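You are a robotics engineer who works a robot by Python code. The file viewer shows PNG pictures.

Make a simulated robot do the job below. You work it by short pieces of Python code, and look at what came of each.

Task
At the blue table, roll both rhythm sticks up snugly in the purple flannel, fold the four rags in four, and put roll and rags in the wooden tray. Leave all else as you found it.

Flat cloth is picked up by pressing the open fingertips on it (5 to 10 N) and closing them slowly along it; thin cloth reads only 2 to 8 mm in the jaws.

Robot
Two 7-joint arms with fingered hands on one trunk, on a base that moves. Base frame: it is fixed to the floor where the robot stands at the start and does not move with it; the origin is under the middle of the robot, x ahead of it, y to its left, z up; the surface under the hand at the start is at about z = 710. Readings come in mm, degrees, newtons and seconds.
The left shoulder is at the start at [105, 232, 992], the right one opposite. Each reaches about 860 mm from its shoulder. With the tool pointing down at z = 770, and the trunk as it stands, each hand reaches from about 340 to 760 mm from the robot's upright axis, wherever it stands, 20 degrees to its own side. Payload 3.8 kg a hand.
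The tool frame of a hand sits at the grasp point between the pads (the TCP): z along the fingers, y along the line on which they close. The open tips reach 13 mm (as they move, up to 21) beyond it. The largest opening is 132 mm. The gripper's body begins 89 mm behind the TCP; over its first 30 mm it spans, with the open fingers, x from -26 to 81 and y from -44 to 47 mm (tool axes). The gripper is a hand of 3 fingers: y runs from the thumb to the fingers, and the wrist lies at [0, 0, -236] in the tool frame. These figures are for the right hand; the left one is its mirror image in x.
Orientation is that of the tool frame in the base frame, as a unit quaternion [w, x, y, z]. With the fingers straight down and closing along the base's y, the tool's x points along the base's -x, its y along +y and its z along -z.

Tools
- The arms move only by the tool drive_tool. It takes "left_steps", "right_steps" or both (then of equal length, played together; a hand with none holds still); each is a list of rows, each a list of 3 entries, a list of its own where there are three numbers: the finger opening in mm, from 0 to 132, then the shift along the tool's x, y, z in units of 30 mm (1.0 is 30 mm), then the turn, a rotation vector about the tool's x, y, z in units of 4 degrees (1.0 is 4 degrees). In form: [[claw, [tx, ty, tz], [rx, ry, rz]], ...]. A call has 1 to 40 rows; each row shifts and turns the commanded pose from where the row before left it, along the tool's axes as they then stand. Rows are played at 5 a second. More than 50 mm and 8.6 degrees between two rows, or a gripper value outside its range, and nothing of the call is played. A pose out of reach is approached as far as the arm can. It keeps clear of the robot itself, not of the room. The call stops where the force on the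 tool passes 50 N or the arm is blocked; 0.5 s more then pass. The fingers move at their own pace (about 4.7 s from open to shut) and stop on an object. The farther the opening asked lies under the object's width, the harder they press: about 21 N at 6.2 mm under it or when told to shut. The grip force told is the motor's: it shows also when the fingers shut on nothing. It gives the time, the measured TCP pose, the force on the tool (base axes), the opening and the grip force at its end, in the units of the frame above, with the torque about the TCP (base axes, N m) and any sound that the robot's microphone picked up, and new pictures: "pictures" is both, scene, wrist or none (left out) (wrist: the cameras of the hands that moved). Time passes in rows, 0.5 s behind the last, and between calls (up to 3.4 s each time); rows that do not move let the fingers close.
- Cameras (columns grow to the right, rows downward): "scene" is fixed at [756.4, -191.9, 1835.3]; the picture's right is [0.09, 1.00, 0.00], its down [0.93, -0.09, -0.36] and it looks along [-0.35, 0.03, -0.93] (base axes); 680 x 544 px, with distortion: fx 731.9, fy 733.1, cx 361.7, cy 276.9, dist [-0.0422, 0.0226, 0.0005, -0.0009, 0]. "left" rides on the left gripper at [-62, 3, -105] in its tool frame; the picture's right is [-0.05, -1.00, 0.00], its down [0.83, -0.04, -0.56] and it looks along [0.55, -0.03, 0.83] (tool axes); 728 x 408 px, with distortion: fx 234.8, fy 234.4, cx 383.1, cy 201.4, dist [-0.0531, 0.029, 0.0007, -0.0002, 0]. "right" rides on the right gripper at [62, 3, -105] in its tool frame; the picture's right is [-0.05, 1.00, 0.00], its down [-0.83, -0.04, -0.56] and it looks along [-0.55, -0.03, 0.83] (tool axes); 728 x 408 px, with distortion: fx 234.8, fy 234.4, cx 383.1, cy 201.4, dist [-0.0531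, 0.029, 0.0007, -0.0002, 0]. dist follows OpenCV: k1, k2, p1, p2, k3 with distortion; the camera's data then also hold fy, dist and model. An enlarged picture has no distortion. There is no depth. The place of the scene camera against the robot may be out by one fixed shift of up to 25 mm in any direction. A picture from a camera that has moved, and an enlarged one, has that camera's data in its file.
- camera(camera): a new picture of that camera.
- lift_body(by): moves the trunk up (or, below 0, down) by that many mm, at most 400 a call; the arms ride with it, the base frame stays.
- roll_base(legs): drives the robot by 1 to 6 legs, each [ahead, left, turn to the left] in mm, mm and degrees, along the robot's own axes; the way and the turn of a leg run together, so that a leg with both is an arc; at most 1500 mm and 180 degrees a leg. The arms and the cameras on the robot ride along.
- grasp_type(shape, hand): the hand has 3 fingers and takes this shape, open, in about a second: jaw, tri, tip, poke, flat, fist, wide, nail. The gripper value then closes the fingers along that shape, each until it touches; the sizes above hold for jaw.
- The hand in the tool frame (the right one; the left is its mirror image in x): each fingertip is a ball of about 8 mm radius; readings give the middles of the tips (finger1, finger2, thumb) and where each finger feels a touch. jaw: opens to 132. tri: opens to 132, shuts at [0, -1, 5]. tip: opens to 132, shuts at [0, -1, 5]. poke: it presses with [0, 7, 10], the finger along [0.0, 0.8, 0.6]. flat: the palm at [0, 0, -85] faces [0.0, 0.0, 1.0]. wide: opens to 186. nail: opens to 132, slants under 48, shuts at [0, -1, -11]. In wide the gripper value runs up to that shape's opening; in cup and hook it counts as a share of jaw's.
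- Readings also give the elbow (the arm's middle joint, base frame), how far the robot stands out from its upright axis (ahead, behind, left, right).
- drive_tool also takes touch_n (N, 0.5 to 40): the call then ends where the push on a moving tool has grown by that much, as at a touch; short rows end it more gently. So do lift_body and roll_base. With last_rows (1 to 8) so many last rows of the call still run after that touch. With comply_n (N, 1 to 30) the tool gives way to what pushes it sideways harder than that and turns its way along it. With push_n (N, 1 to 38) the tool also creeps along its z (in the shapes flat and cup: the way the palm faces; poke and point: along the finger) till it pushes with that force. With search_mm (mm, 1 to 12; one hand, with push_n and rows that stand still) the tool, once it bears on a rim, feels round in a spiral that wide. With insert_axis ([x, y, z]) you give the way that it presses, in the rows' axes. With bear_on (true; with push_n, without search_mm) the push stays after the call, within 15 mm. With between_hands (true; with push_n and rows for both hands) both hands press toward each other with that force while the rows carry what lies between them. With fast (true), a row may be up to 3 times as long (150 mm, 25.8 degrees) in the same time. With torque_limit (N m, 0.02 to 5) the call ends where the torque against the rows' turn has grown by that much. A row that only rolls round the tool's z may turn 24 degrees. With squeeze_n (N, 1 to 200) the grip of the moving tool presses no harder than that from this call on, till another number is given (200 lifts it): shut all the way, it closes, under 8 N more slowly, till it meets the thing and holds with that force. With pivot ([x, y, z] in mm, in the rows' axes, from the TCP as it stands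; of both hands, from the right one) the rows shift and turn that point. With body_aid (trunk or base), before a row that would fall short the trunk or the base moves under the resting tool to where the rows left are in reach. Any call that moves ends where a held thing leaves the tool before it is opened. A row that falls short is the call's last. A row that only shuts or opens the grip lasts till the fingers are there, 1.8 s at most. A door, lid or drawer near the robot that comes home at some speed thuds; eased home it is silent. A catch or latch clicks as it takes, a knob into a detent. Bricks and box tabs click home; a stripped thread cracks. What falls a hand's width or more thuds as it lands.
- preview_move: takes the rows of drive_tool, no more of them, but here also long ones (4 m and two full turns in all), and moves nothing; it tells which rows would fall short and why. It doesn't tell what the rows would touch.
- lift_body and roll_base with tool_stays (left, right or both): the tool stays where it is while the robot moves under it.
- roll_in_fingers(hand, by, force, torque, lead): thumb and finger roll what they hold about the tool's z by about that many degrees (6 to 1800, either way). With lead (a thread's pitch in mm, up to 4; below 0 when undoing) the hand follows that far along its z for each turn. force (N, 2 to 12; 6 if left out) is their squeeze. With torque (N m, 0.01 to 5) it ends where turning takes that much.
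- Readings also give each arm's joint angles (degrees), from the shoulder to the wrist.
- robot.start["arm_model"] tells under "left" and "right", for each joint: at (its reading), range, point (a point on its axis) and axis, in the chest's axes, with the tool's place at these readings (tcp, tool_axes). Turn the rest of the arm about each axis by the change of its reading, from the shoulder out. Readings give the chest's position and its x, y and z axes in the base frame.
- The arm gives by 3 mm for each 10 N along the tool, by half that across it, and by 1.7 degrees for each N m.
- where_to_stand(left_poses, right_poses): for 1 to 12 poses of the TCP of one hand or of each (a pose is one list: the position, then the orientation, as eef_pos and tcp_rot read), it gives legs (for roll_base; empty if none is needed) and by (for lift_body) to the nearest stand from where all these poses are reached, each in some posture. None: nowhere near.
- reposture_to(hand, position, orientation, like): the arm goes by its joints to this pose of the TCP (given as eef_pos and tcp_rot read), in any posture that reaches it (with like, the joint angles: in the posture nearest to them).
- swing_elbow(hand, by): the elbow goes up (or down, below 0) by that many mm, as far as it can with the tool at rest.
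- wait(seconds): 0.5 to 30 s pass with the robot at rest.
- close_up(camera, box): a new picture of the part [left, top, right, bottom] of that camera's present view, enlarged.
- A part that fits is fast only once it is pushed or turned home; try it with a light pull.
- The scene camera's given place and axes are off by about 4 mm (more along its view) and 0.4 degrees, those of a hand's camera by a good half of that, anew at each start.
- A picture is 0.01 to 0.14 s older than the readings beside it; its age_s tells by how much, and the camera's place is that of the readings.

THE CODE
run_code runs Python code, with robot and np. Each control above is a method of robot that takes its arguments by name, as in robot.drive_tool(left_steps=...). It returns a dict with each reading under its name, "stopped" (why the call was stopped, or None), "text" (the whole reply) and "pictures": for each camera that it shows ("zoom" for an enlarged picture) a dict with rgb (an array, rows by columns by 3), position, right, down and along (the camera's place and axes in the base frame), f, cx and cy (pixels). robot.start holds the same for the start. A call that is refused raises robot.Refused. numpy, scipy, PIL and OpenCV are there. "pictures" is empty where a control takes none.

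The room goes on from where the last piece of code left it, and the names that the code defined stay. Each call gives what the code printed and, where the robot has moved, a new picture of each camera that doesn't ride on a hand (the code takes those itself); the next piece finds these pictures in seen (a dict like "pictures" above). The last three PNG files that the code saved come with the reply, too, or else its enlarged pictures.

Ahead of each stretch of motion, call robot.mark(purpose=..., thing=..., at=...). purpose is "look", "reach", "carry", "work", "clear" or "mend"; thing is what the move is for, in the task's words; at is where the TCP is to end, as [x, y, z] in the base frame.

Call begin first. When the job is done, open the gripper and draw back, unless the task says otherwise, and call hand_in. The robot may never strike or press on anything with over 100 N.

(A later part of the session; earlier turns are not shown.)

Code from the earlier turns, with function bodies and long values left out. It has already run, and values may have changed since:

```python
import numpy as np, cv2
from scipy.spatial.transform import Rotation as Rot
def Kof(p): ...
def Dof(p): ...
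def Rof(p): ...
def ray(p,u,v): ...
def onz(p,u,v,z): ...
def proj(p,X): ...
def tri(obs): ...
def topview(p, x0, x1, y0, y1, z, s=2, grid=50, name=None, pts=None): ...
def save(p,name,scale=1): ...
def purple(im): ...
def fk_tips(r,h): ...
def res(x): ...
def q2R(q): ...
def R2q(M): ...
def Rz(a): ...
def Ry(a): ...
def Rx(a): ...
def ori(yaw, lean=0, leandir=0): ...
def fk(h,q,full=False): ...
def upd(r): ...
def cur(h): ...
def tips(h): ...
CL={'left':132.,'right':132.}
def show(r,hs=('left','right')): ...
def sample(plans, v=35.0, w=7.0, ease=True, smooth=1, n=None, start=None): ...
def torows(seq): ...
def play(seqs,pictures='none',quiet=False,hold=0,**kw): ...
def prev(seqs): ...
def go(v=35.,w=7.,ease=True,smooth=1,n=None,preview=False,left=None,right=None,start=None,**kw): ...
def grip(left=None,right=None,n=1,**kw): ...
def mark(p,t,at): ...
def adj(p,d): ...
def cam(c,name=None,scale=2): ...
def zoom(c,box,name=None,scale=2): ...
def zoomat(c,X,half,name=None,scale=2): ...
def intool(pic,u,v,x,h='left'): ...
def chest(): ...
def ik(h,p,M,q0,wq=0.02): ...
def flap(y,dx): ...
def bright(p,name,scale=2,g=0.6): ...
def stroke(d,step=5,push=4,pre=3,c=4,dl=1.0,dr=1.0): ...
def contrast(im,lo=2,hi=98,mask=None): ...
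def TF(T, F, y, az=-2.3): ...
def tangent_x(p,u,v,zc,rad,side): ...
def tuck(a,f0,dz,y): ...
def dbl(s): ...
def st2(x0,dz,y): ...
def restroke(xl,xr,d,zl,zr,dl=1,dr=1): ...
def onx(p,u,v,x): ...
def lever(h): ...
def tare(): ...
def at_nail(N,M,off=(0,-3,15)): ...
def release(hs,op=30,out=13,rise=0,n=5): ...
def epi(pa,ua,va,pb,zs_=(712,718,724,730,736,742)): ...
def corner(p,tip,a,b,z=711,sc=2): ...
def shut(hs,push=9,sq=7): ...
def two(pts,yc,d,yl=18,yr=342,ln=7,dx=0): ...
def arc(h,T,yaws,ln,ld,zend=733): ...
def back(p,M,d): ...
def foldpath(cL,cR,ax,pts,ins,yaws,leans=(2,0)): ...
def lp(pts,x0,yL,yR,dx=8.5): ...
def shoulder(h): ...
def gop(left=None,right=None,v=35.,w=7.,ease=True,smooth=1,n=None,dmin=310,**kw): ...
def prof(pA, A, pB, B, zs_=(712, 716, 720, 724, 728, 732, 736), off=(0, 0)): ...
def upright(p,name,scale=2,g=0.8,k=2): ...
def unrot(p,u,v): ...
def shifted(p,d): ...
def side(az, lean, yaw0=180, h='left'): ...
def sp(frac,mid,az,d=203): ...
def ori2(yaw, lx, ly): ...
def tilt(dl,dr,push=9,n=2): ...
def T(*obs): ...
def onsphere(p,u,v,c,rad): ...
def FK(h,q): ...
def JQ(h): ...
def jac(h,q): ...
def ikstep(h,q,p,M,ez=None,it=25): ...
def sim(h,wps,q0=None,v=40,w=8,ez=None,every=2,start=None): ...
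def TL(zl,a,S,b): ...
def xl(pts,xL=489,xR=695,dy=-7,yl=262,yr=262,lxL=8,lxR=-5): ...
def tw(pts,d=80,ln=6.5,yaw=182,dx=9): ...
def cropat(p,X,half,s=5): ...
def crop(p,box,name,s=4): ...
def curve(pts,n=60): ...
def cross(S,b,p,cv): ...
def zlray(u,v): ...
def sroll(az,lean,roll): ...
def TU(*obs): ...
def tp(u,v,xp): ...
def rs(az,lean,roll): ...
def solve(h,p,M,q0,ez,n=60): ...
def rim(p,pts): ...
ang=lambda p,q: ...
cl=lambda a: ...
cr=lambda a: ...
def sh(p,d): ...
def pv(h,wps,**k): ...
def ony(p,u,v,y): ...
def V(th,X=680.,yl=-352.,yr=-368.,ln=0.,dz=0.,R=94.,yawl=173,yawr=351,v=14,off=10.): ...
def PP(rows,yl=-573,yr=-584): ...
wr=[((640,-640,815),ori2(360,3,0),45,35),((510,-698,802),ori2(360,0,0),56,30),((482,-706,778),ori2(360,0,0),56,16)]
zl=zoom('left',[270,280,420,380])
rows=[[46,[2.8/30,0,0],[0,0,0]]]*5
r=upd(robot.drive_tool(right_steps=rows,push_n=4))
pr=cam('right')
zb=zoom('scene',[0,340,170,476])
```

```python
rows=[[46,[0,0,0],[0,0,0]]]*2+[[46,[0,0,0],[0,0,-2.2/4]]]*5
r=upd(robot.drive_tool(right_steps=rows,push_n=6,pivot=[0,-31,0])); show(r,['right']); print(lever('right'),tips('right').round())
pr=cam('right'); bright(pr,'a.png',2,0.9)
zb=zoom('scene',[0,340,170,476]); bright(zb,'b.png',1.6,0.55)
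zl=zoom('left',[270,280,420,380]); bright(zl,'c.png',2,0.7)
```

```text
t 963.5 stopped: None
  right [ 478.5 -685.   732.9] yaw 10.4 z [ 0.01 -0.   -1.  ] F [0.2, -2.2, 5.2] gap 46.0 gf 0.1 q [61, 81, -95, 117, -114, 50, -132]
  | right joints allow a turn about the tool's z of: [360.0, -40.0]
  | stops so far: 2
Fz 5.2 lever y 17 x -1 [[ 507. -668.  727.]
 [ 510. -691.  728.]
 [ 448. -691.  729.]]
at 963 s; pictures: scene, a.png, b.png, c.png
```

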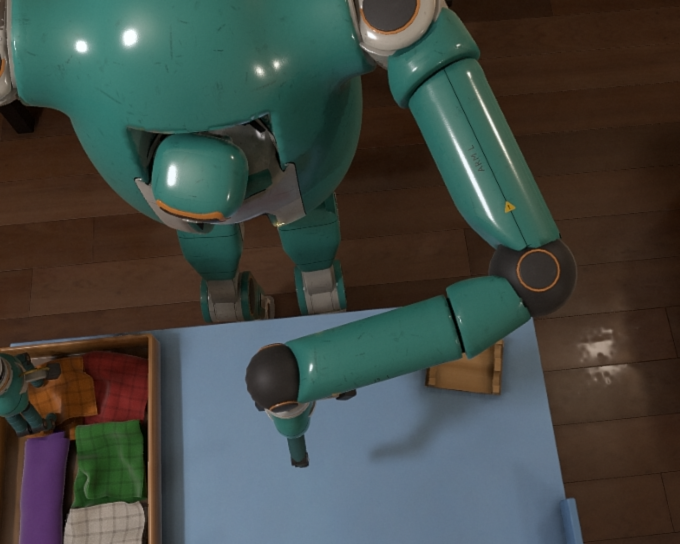

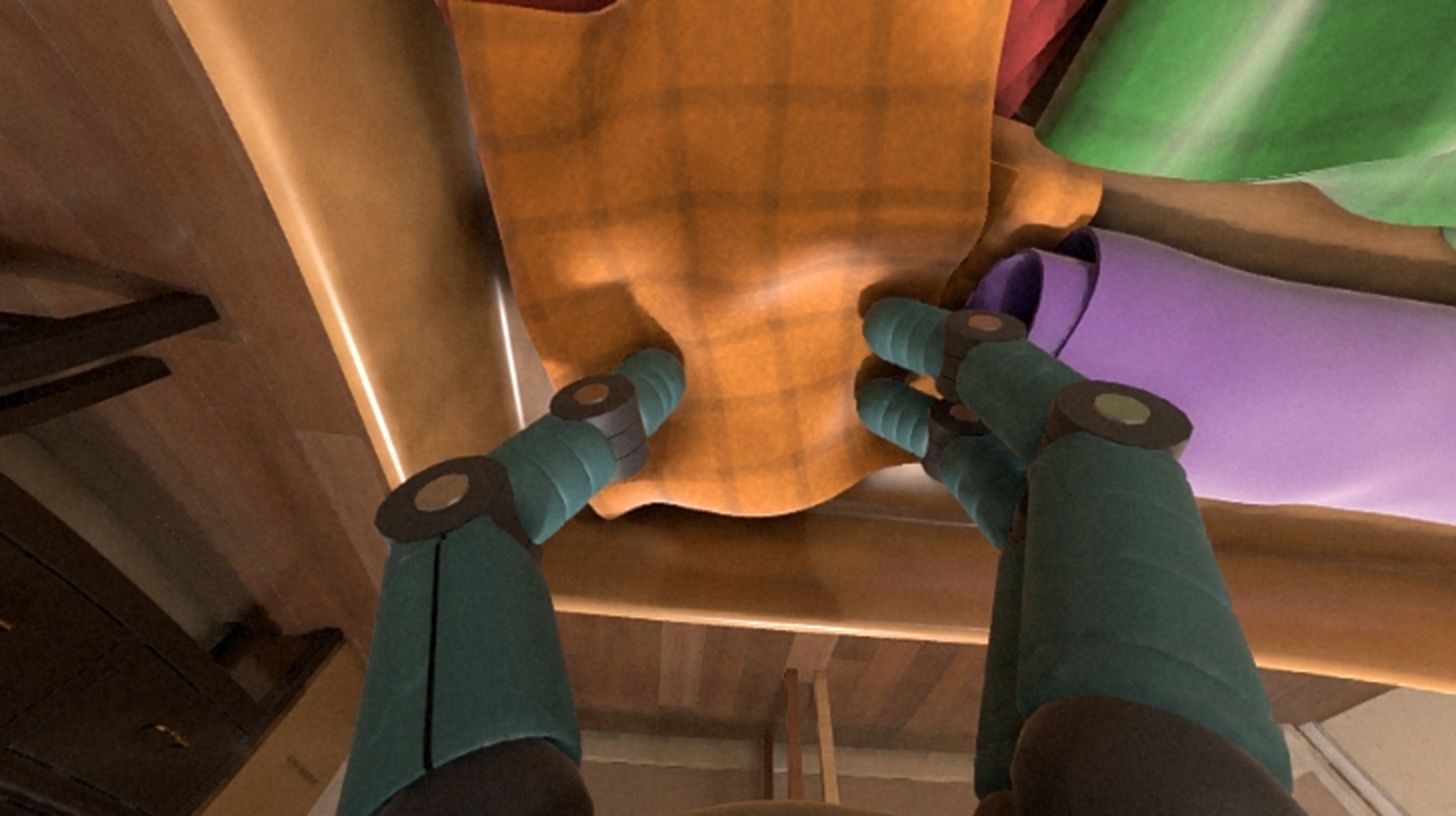

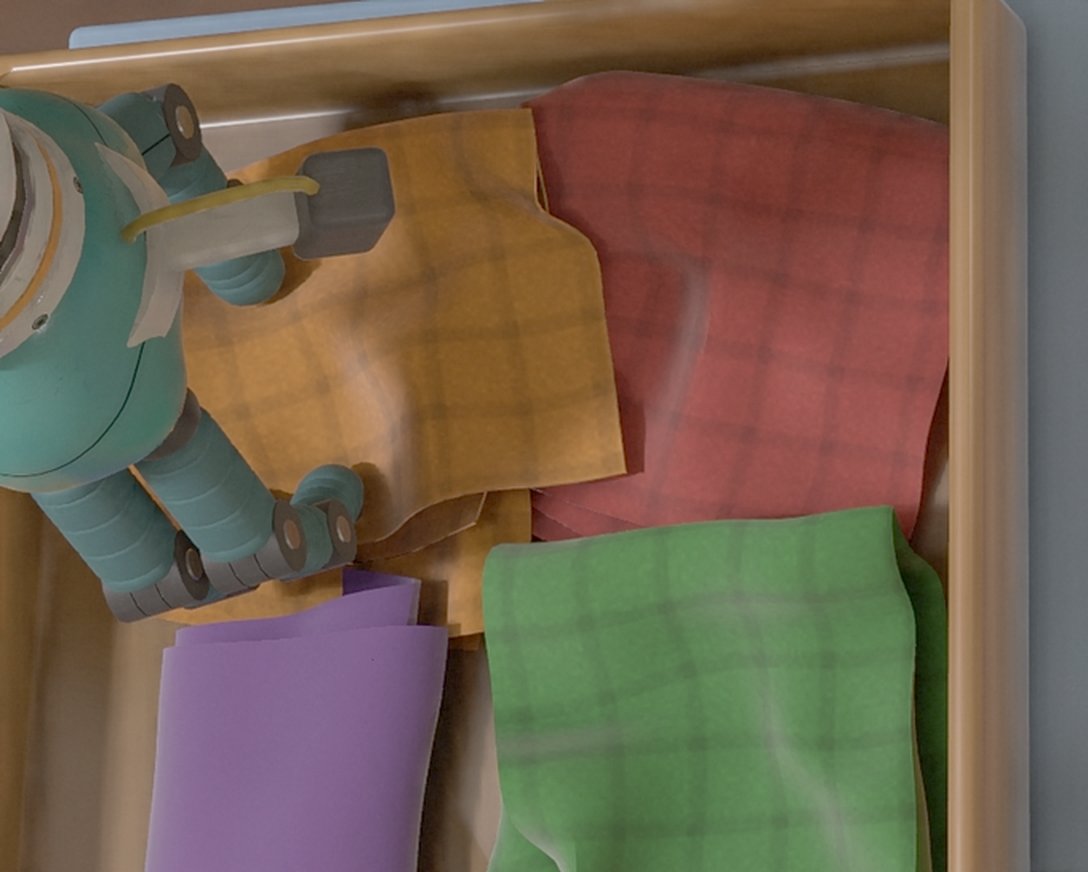

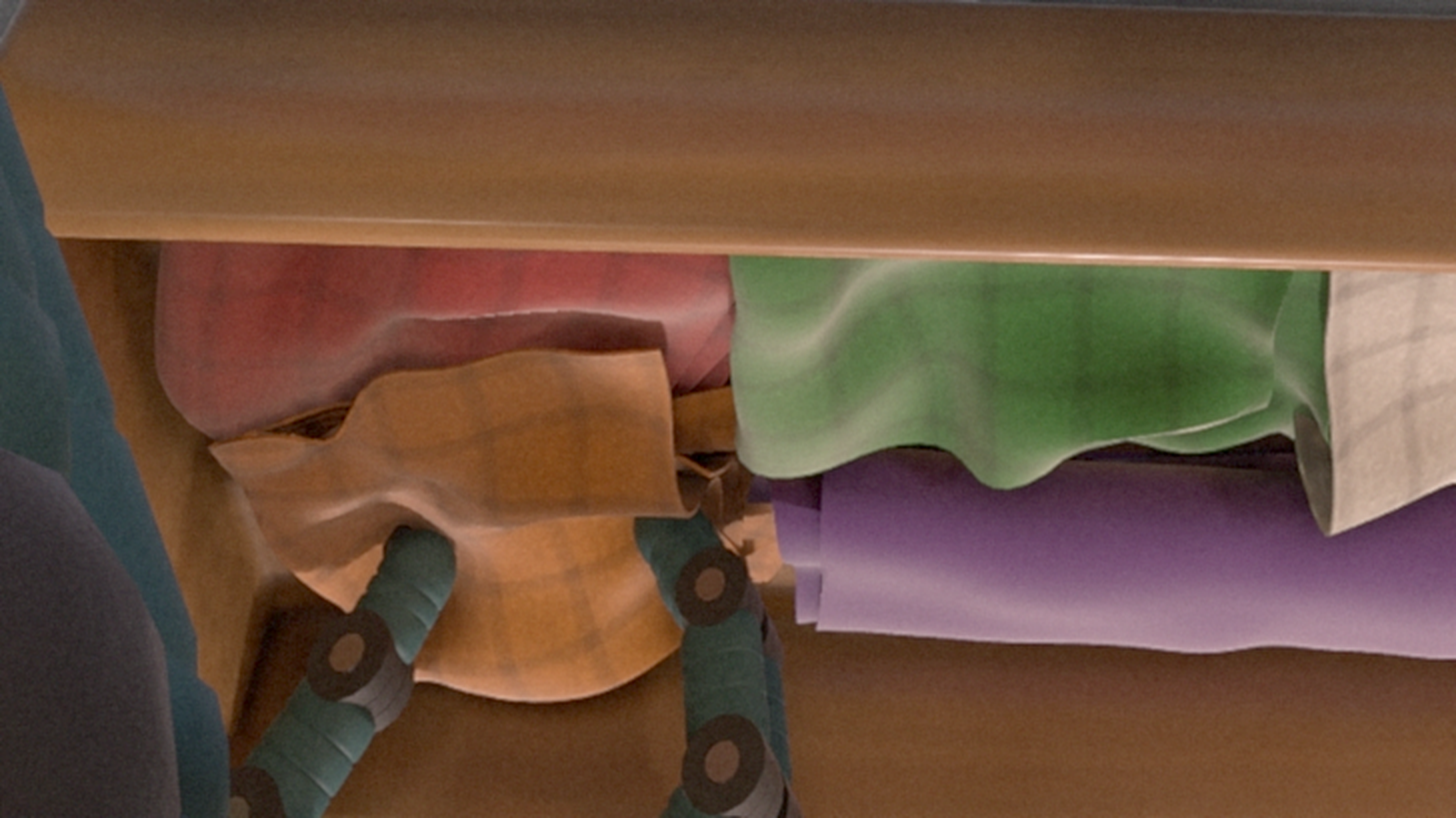

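```python
mark('reach','orange rag',[467,-628,762])
rows=[[46,[0,0,-z/30],[0,0,0]] for z in (6,10,14)]
r=upd(robot.drive_tool(right_steps=rows))
r=gop(right=[((472,-655,772),ori2(378,0,-2),47,14),((467,-628,764),ori2(384,0,-6),48,12)])
print(tips('right').round())
pr=cam('right'); bright(pr,'a.png',2,0.9)
topview(pr,390,580,-760,-560,730,5,20,'b.png')
zl=zoom('left',[270,280,420,380]); bright(zl,'c.png',2,0.7)
```

```text
t 966.1 stopped: None
  right [ 467.  -627.4  764.4] yaw 23.6 z [-0.   -0.1  -0.99] F [-0.1, -0.7, 0.3] gap 47.8 gf 0.0 q [67, 74, -94, 126, -119, 66, -129]
  | right joints allow a turn about the tool's z of: [340.0, -50.0]
  | stops so far: 2
[[ 492. -604.  757.]
 [ 501. -626.  759.]
 [ 437. -642.  762.]]
at 966 s; pictures: scene, a.png, b.png, c.png
```

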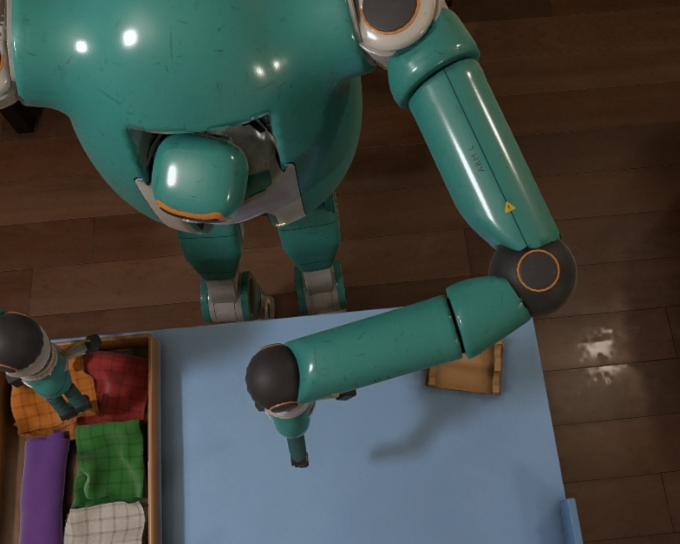

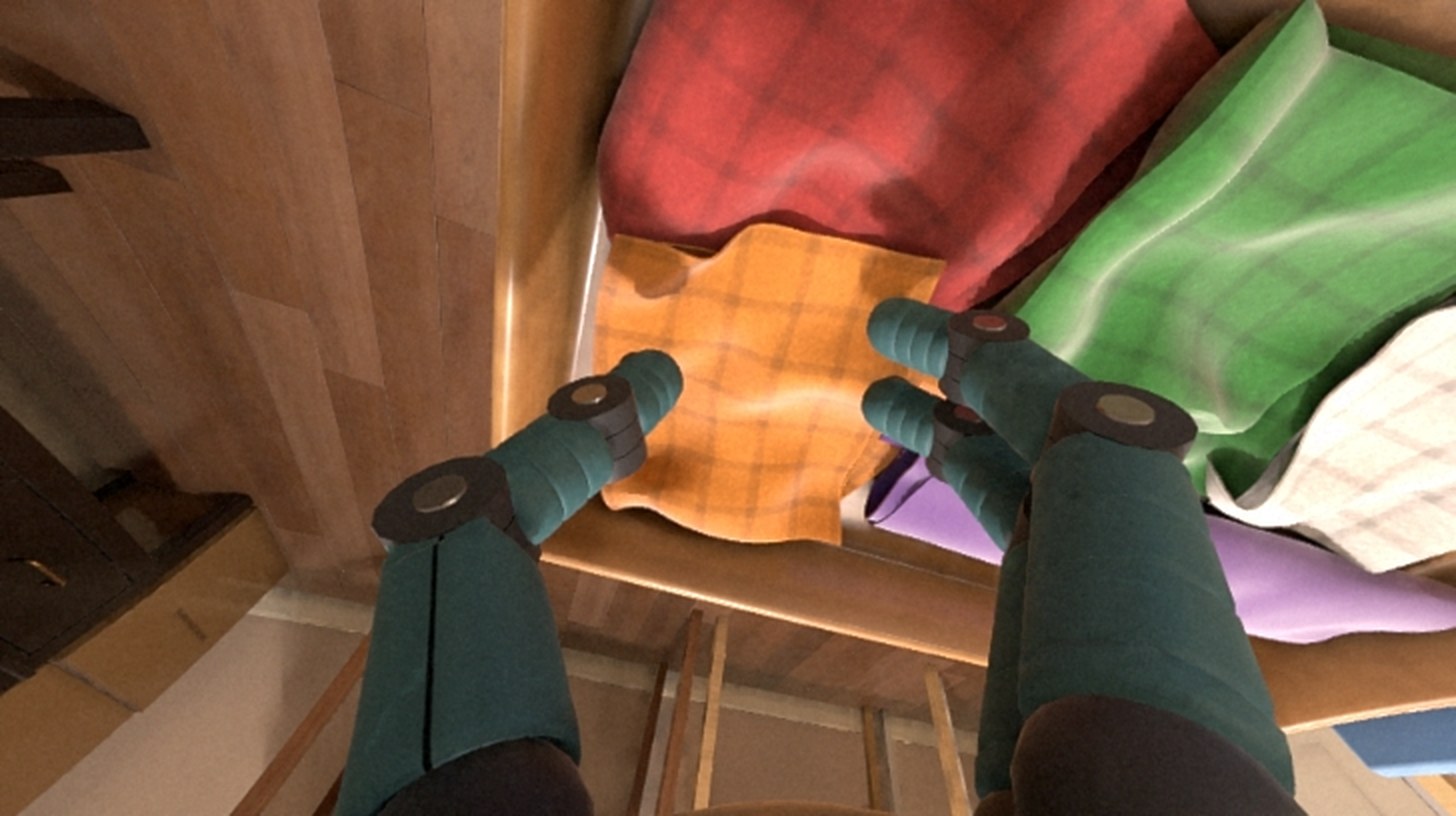

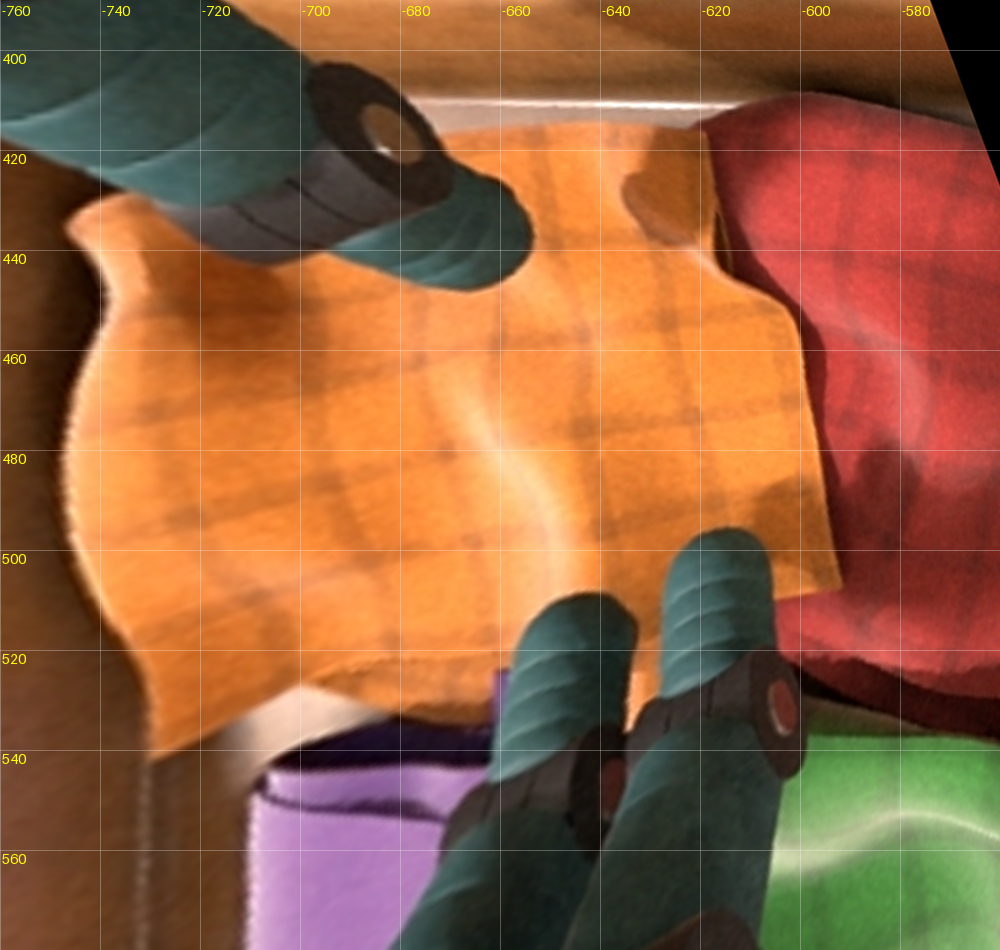

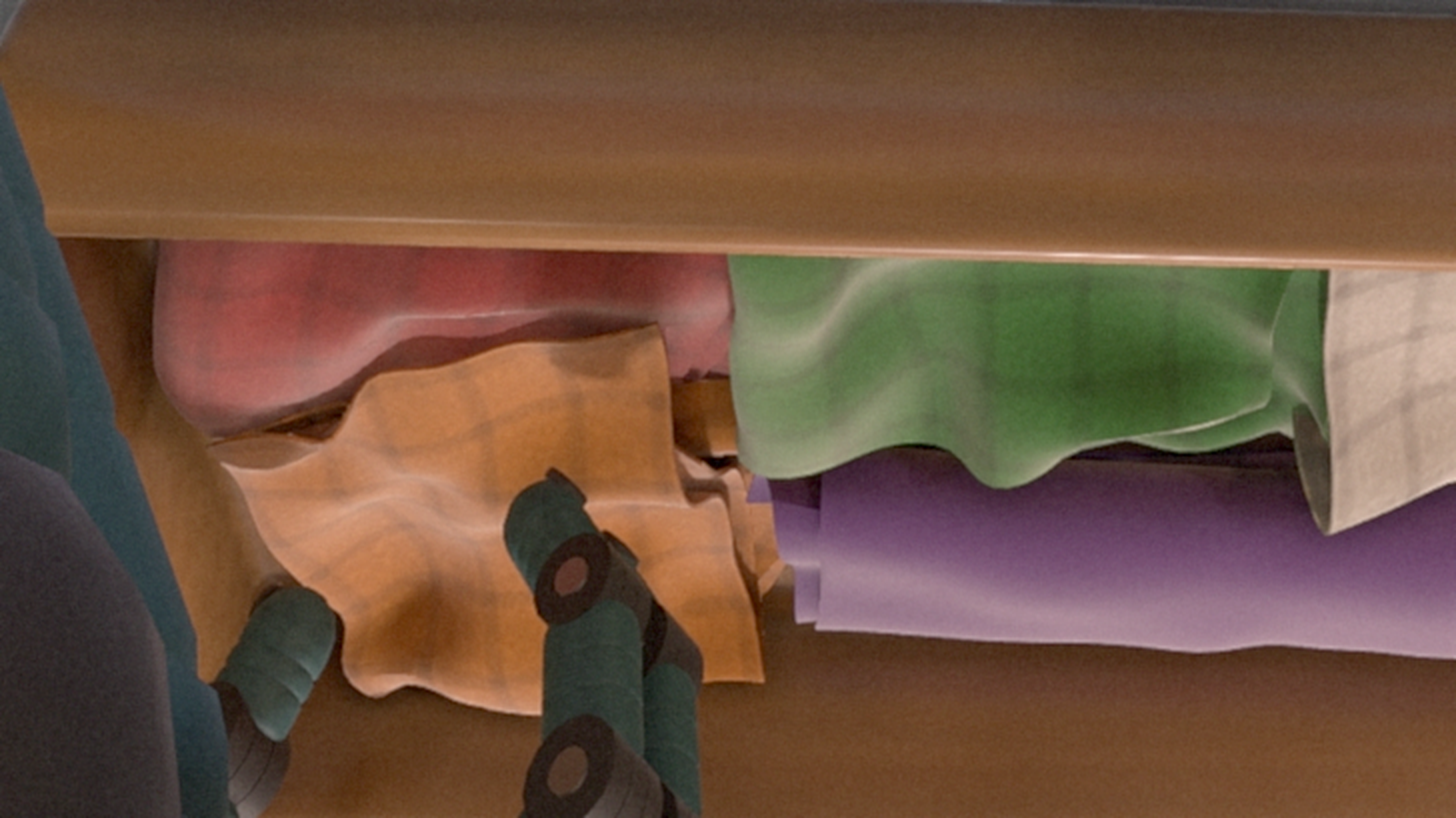

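```python
M=ori2(384,0,0)@Rot.from_euler('y',-7,degrees=True).as_matrix()@Rot.from_euler('x',-2.3,degrees=True).as_matrix()
tare()
mark('work','orange rag',[467,-627,734])
r=gop(right=[((466,-627,738),M,48,12)])
print(tips('right').round(1))
r=upd(robot.drive_tool(right_steps=[[48,[0,0,0],[0,0,0]]]*6,push_n=5)); show(r,['right']); print(lever('right'),tips('right').round(1))
pr=zoom('right',[270,90,520,300]); bright(pr,'a.png',2,0.9)
zl=zoom('left',[270,280,420,380]); bright(zl,'c.png',2,0.7)
```

```text
t 967.3 stopped: None
  right [ 466.  -627.1  737.5] yaw 24.6 z [ 0.08 -0.09 -0.99] F [0.1, -0.5, 0.5] gap 47.8 gf 0.0 q [62, 73, -95, 126, -130, 63, -124]
  | right joints allow a turn about the tool's z of: [360.0, -80.0]
  | stops so far: 2
[[ 490.7 -603.1  732.1]
 [ 500.  -624.9  734.9]
 [ 436.5 -641.9  732.5]]
t 968.8 stopped: None
  right [ 466.3 -627.5  733.2] yaw 24.5 z [ 0.08 -0.09 -0.99] F [0.2, -0.8, 4.7] gap 47.0 gf 0.1 q [62, 73, -95, 125, -130, 63, -124]
  | left_mean force: [0.29, -0.39, 0.39]
  | right_mean force: [-0.04, -0.45, 2.22]
  | right joints allow a turn about the tool's z of: [360.0, -80.0]
  | stops so far: 2
Fz 4.7 lever y -20 x 7 [[ 491.  -603.6  727.7]
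 [ 500.3 -625.4  730.5]
 [ 436.8 -642.2  728.2]]
at 969 s; pictures: scene, a.png, c.png
```

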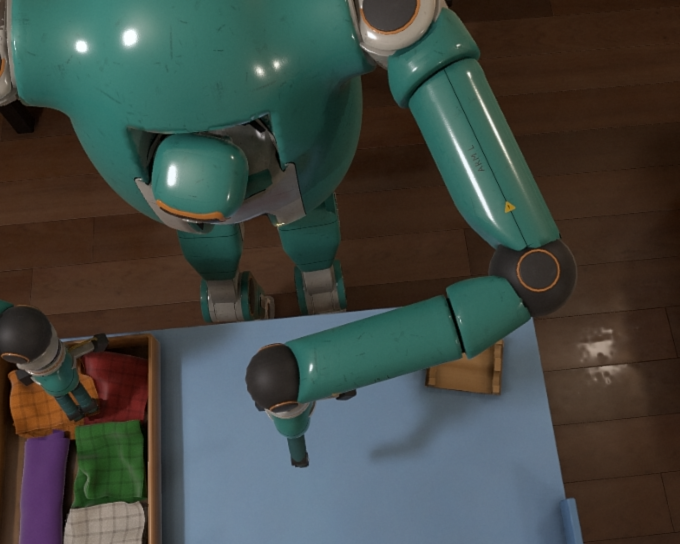

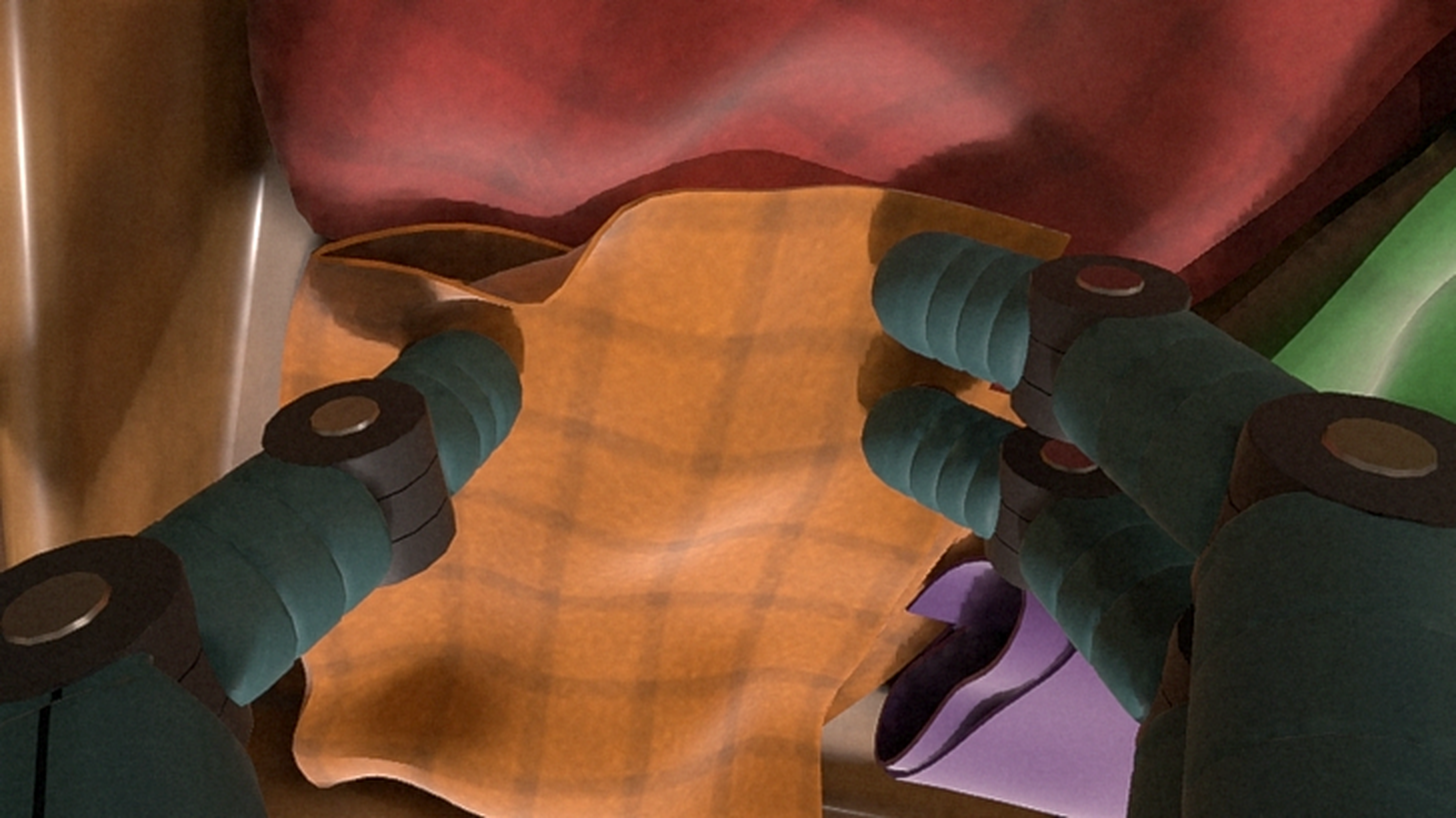

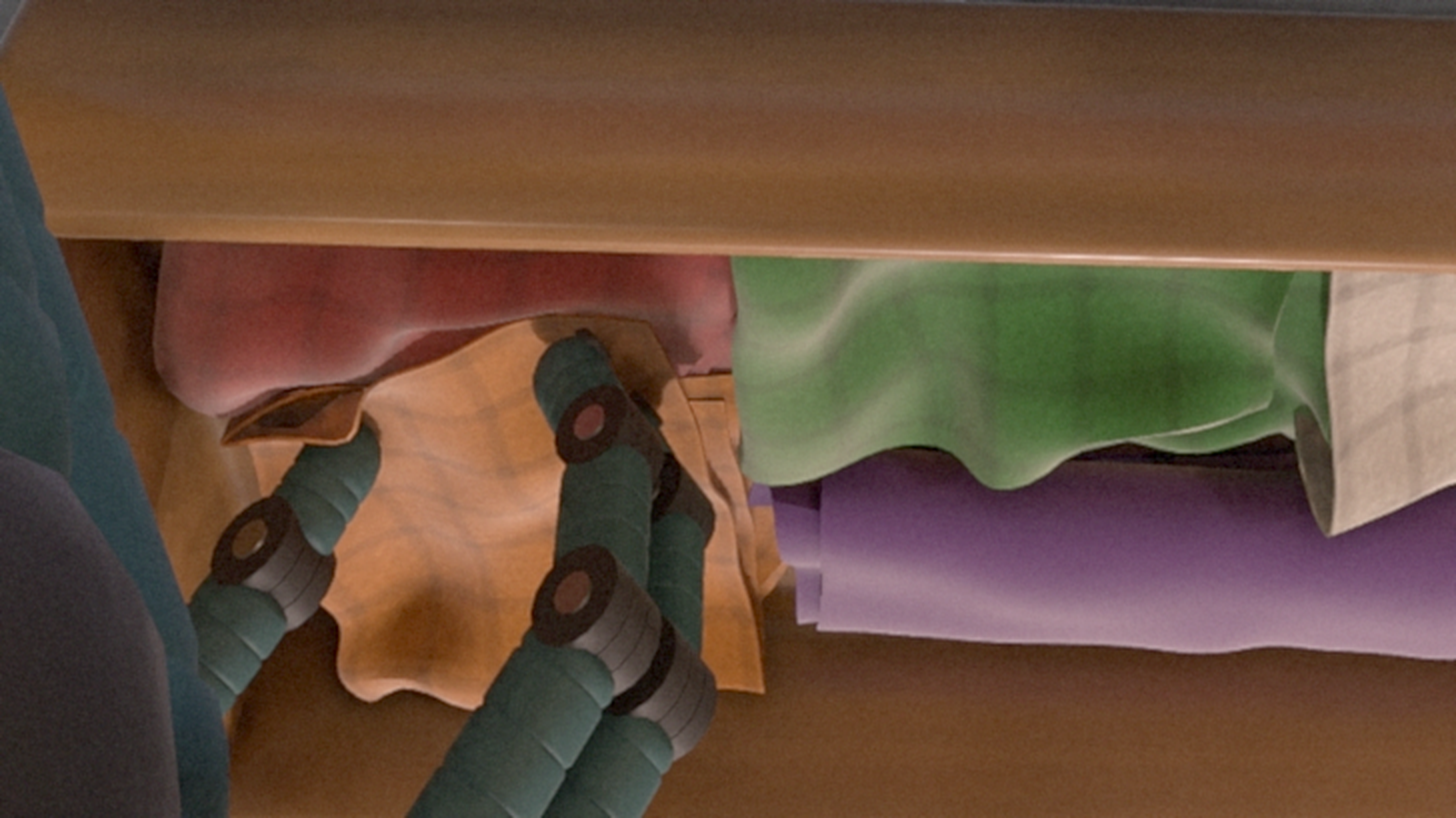

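```python
ax=cur('right')[1].T@np.array([0,0,-1.])
rows=[[48,[0,0,0],[1.0/4,0,0]]]
for i,o in enumerate((52,56,58,58,58,58)):
    rows.append([o,[0,(1.4 if i in(1,2,3) else 0)/30,0],list(ax*3.3/4)])
rows.append([58,[0,0,0],[0,0,0]])
r=upd(robot.drive_tool(right_steps=rows,push_n=5,pivot=[0,-32,4])); CL['right']=58.
show(r,['right']); print(lever('right'),tips('right').round(1))
pr=zoom('right',[270,90,520,300]); bright(pr,'a.png',2,0.9)
zb=zoom('scene',[0,340,170,476]); bright(zb,'b.png',1.6,0.55)
zl=zoom('left',[270,280,420,380]); bright(zl,'c.png',2,0.7)
```

```text
t 971.3 stopped: None
  right [ 474.5 -637.   733. ] yaw 4.5 z [ 0.03 -0.12 -0.99] F [0.8, 0.4, 5.7] gap 40.8 gf 1.1 q [60, 72, -91, 122, -125, 65, -110]
  | right joints allow a turn about the tool's z of: [340.0, -90.0]
  | stops so far: 2
Fz 5.7 lever y 23 x -7 [[ 501.5 -624.5  727. ]
 [ 502.5 -647.5  730.2]
 [ 447.  -639.7  728.3]]
at 971 s; pictures: scene, a.png, b.png, c.png
```

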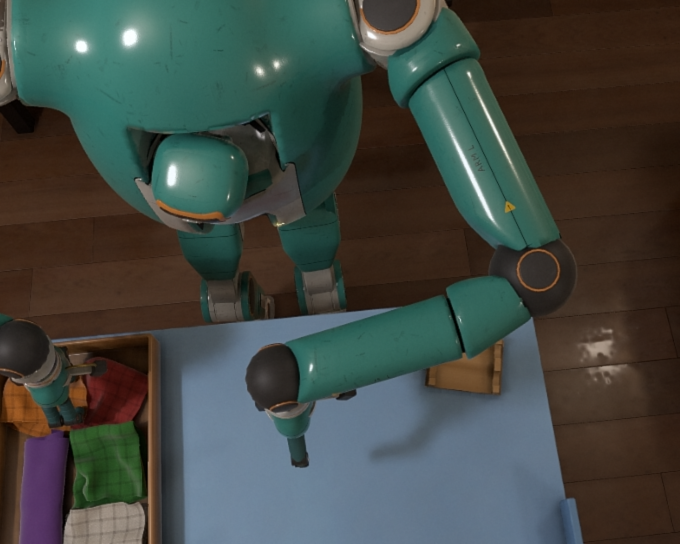

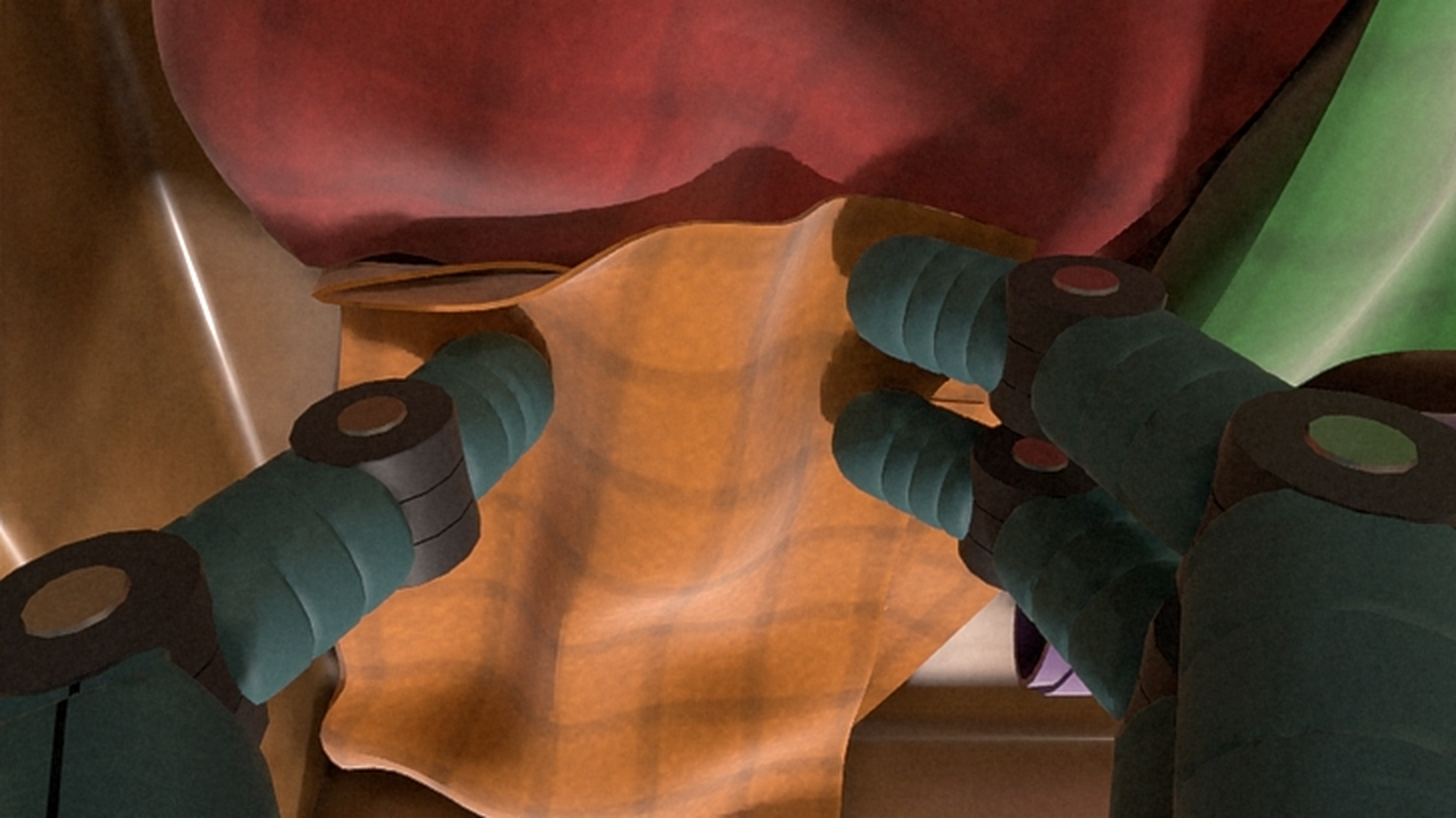

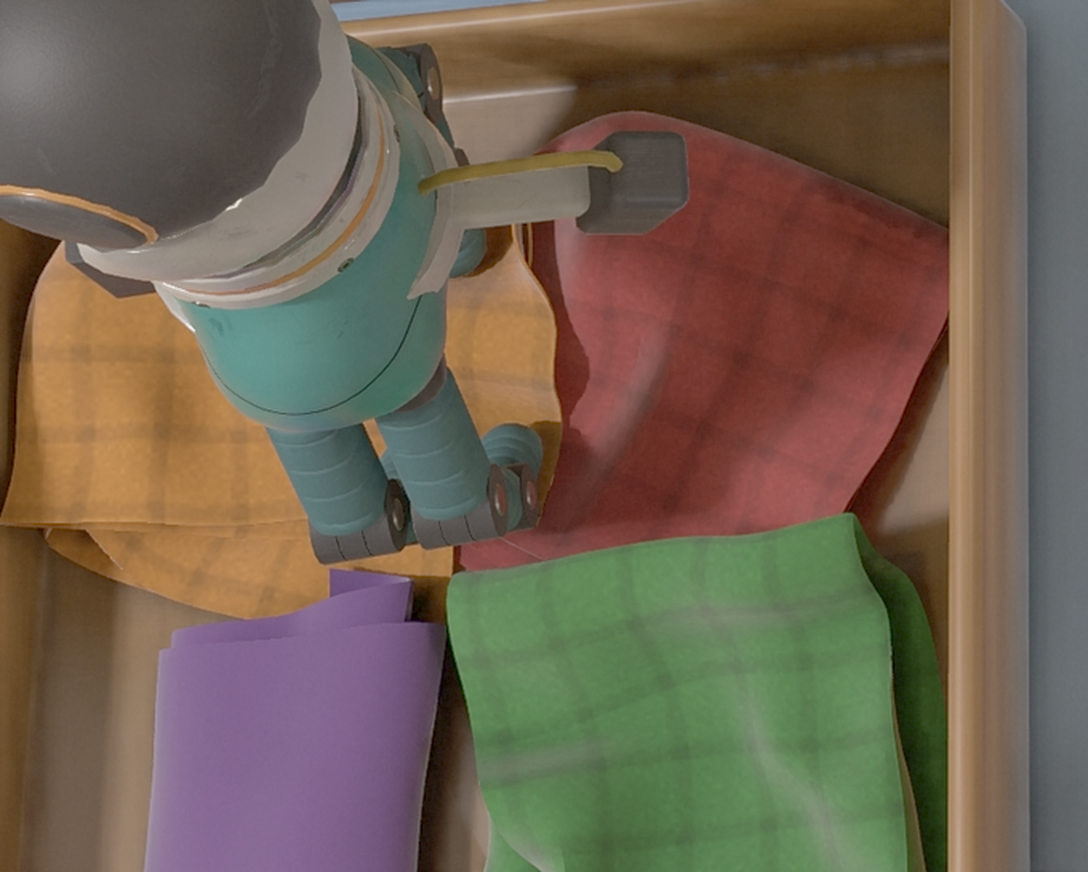

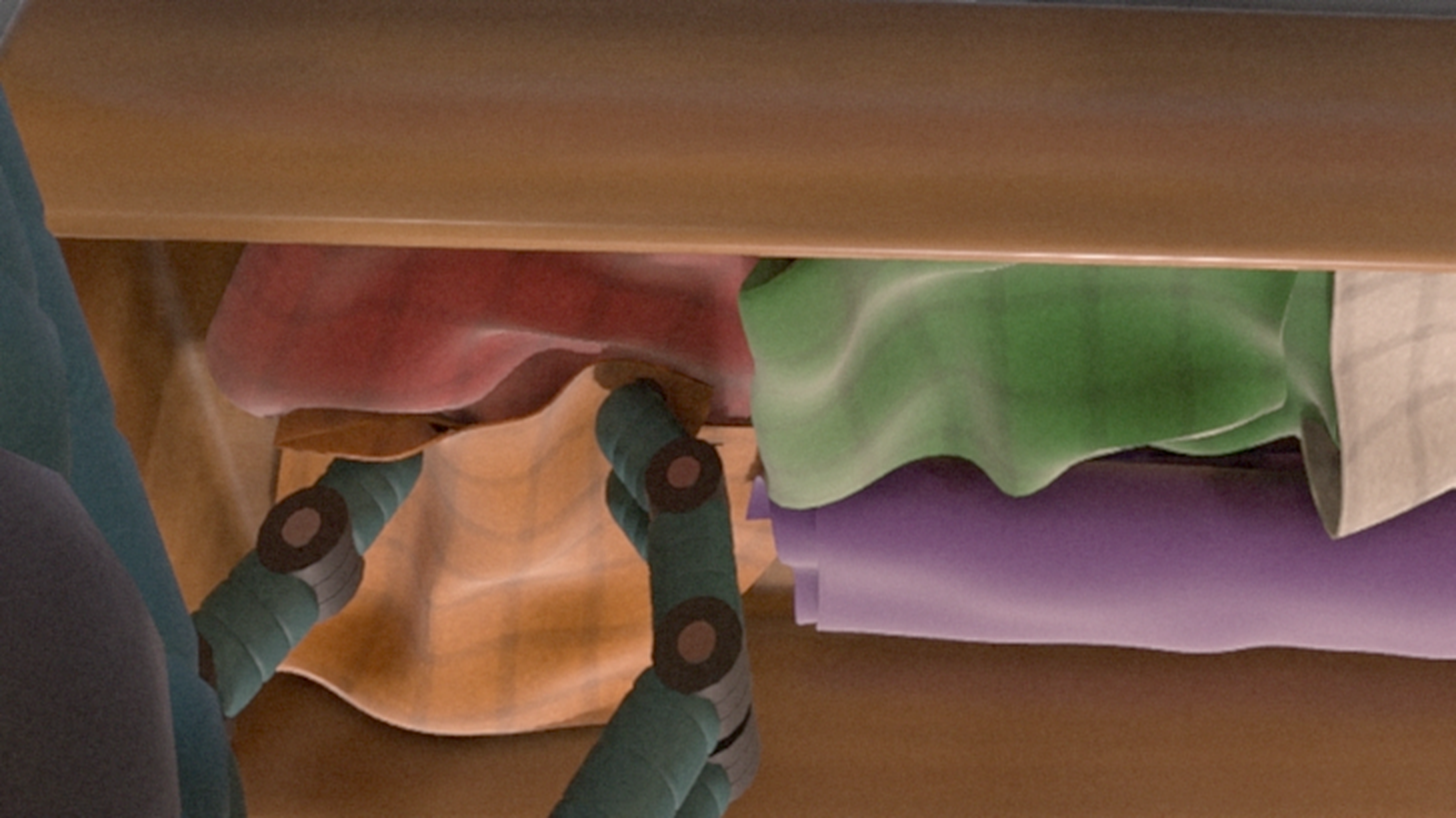

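```python
mark('clear','orange rag',[520,-680,830])
r=upd(robot.drive_tool(right_steps=[[46,[0,0,-z/30],[0,0,0]] for z in (6,10,14)])); CL['right']=46.
r=gop(right=[((490,-650,800),ori2(362,0,-2),60,20),((530,-680,835),ori2(360,0,0),85,25)])
pr=cam('right'); bright(pr,'a.png',2,0.9)
zb=zoom('scene',[0,340,170,476]); bright(zb,'b.png',1.6,0.55)
zl=zoom('left',[270,280,420,380]); bright(zl,'c.png',2,0.7)
```

```text
t 973.9 stopped: None
  right [ 530.8 -679.4  835.2] yaw 0.0 z [-0.  0. -1.] F [0.2, -0.4, 0.3] gap 81.5 gf 0.0 q [69, 86, -83, 117, -97, 64, -131]
  | right joints allow a turn about the tool's z of: [300.0, -40.0]
  | stops so far: 2
at 974 s; pictures: scene, a.png, b.png, c.png
```

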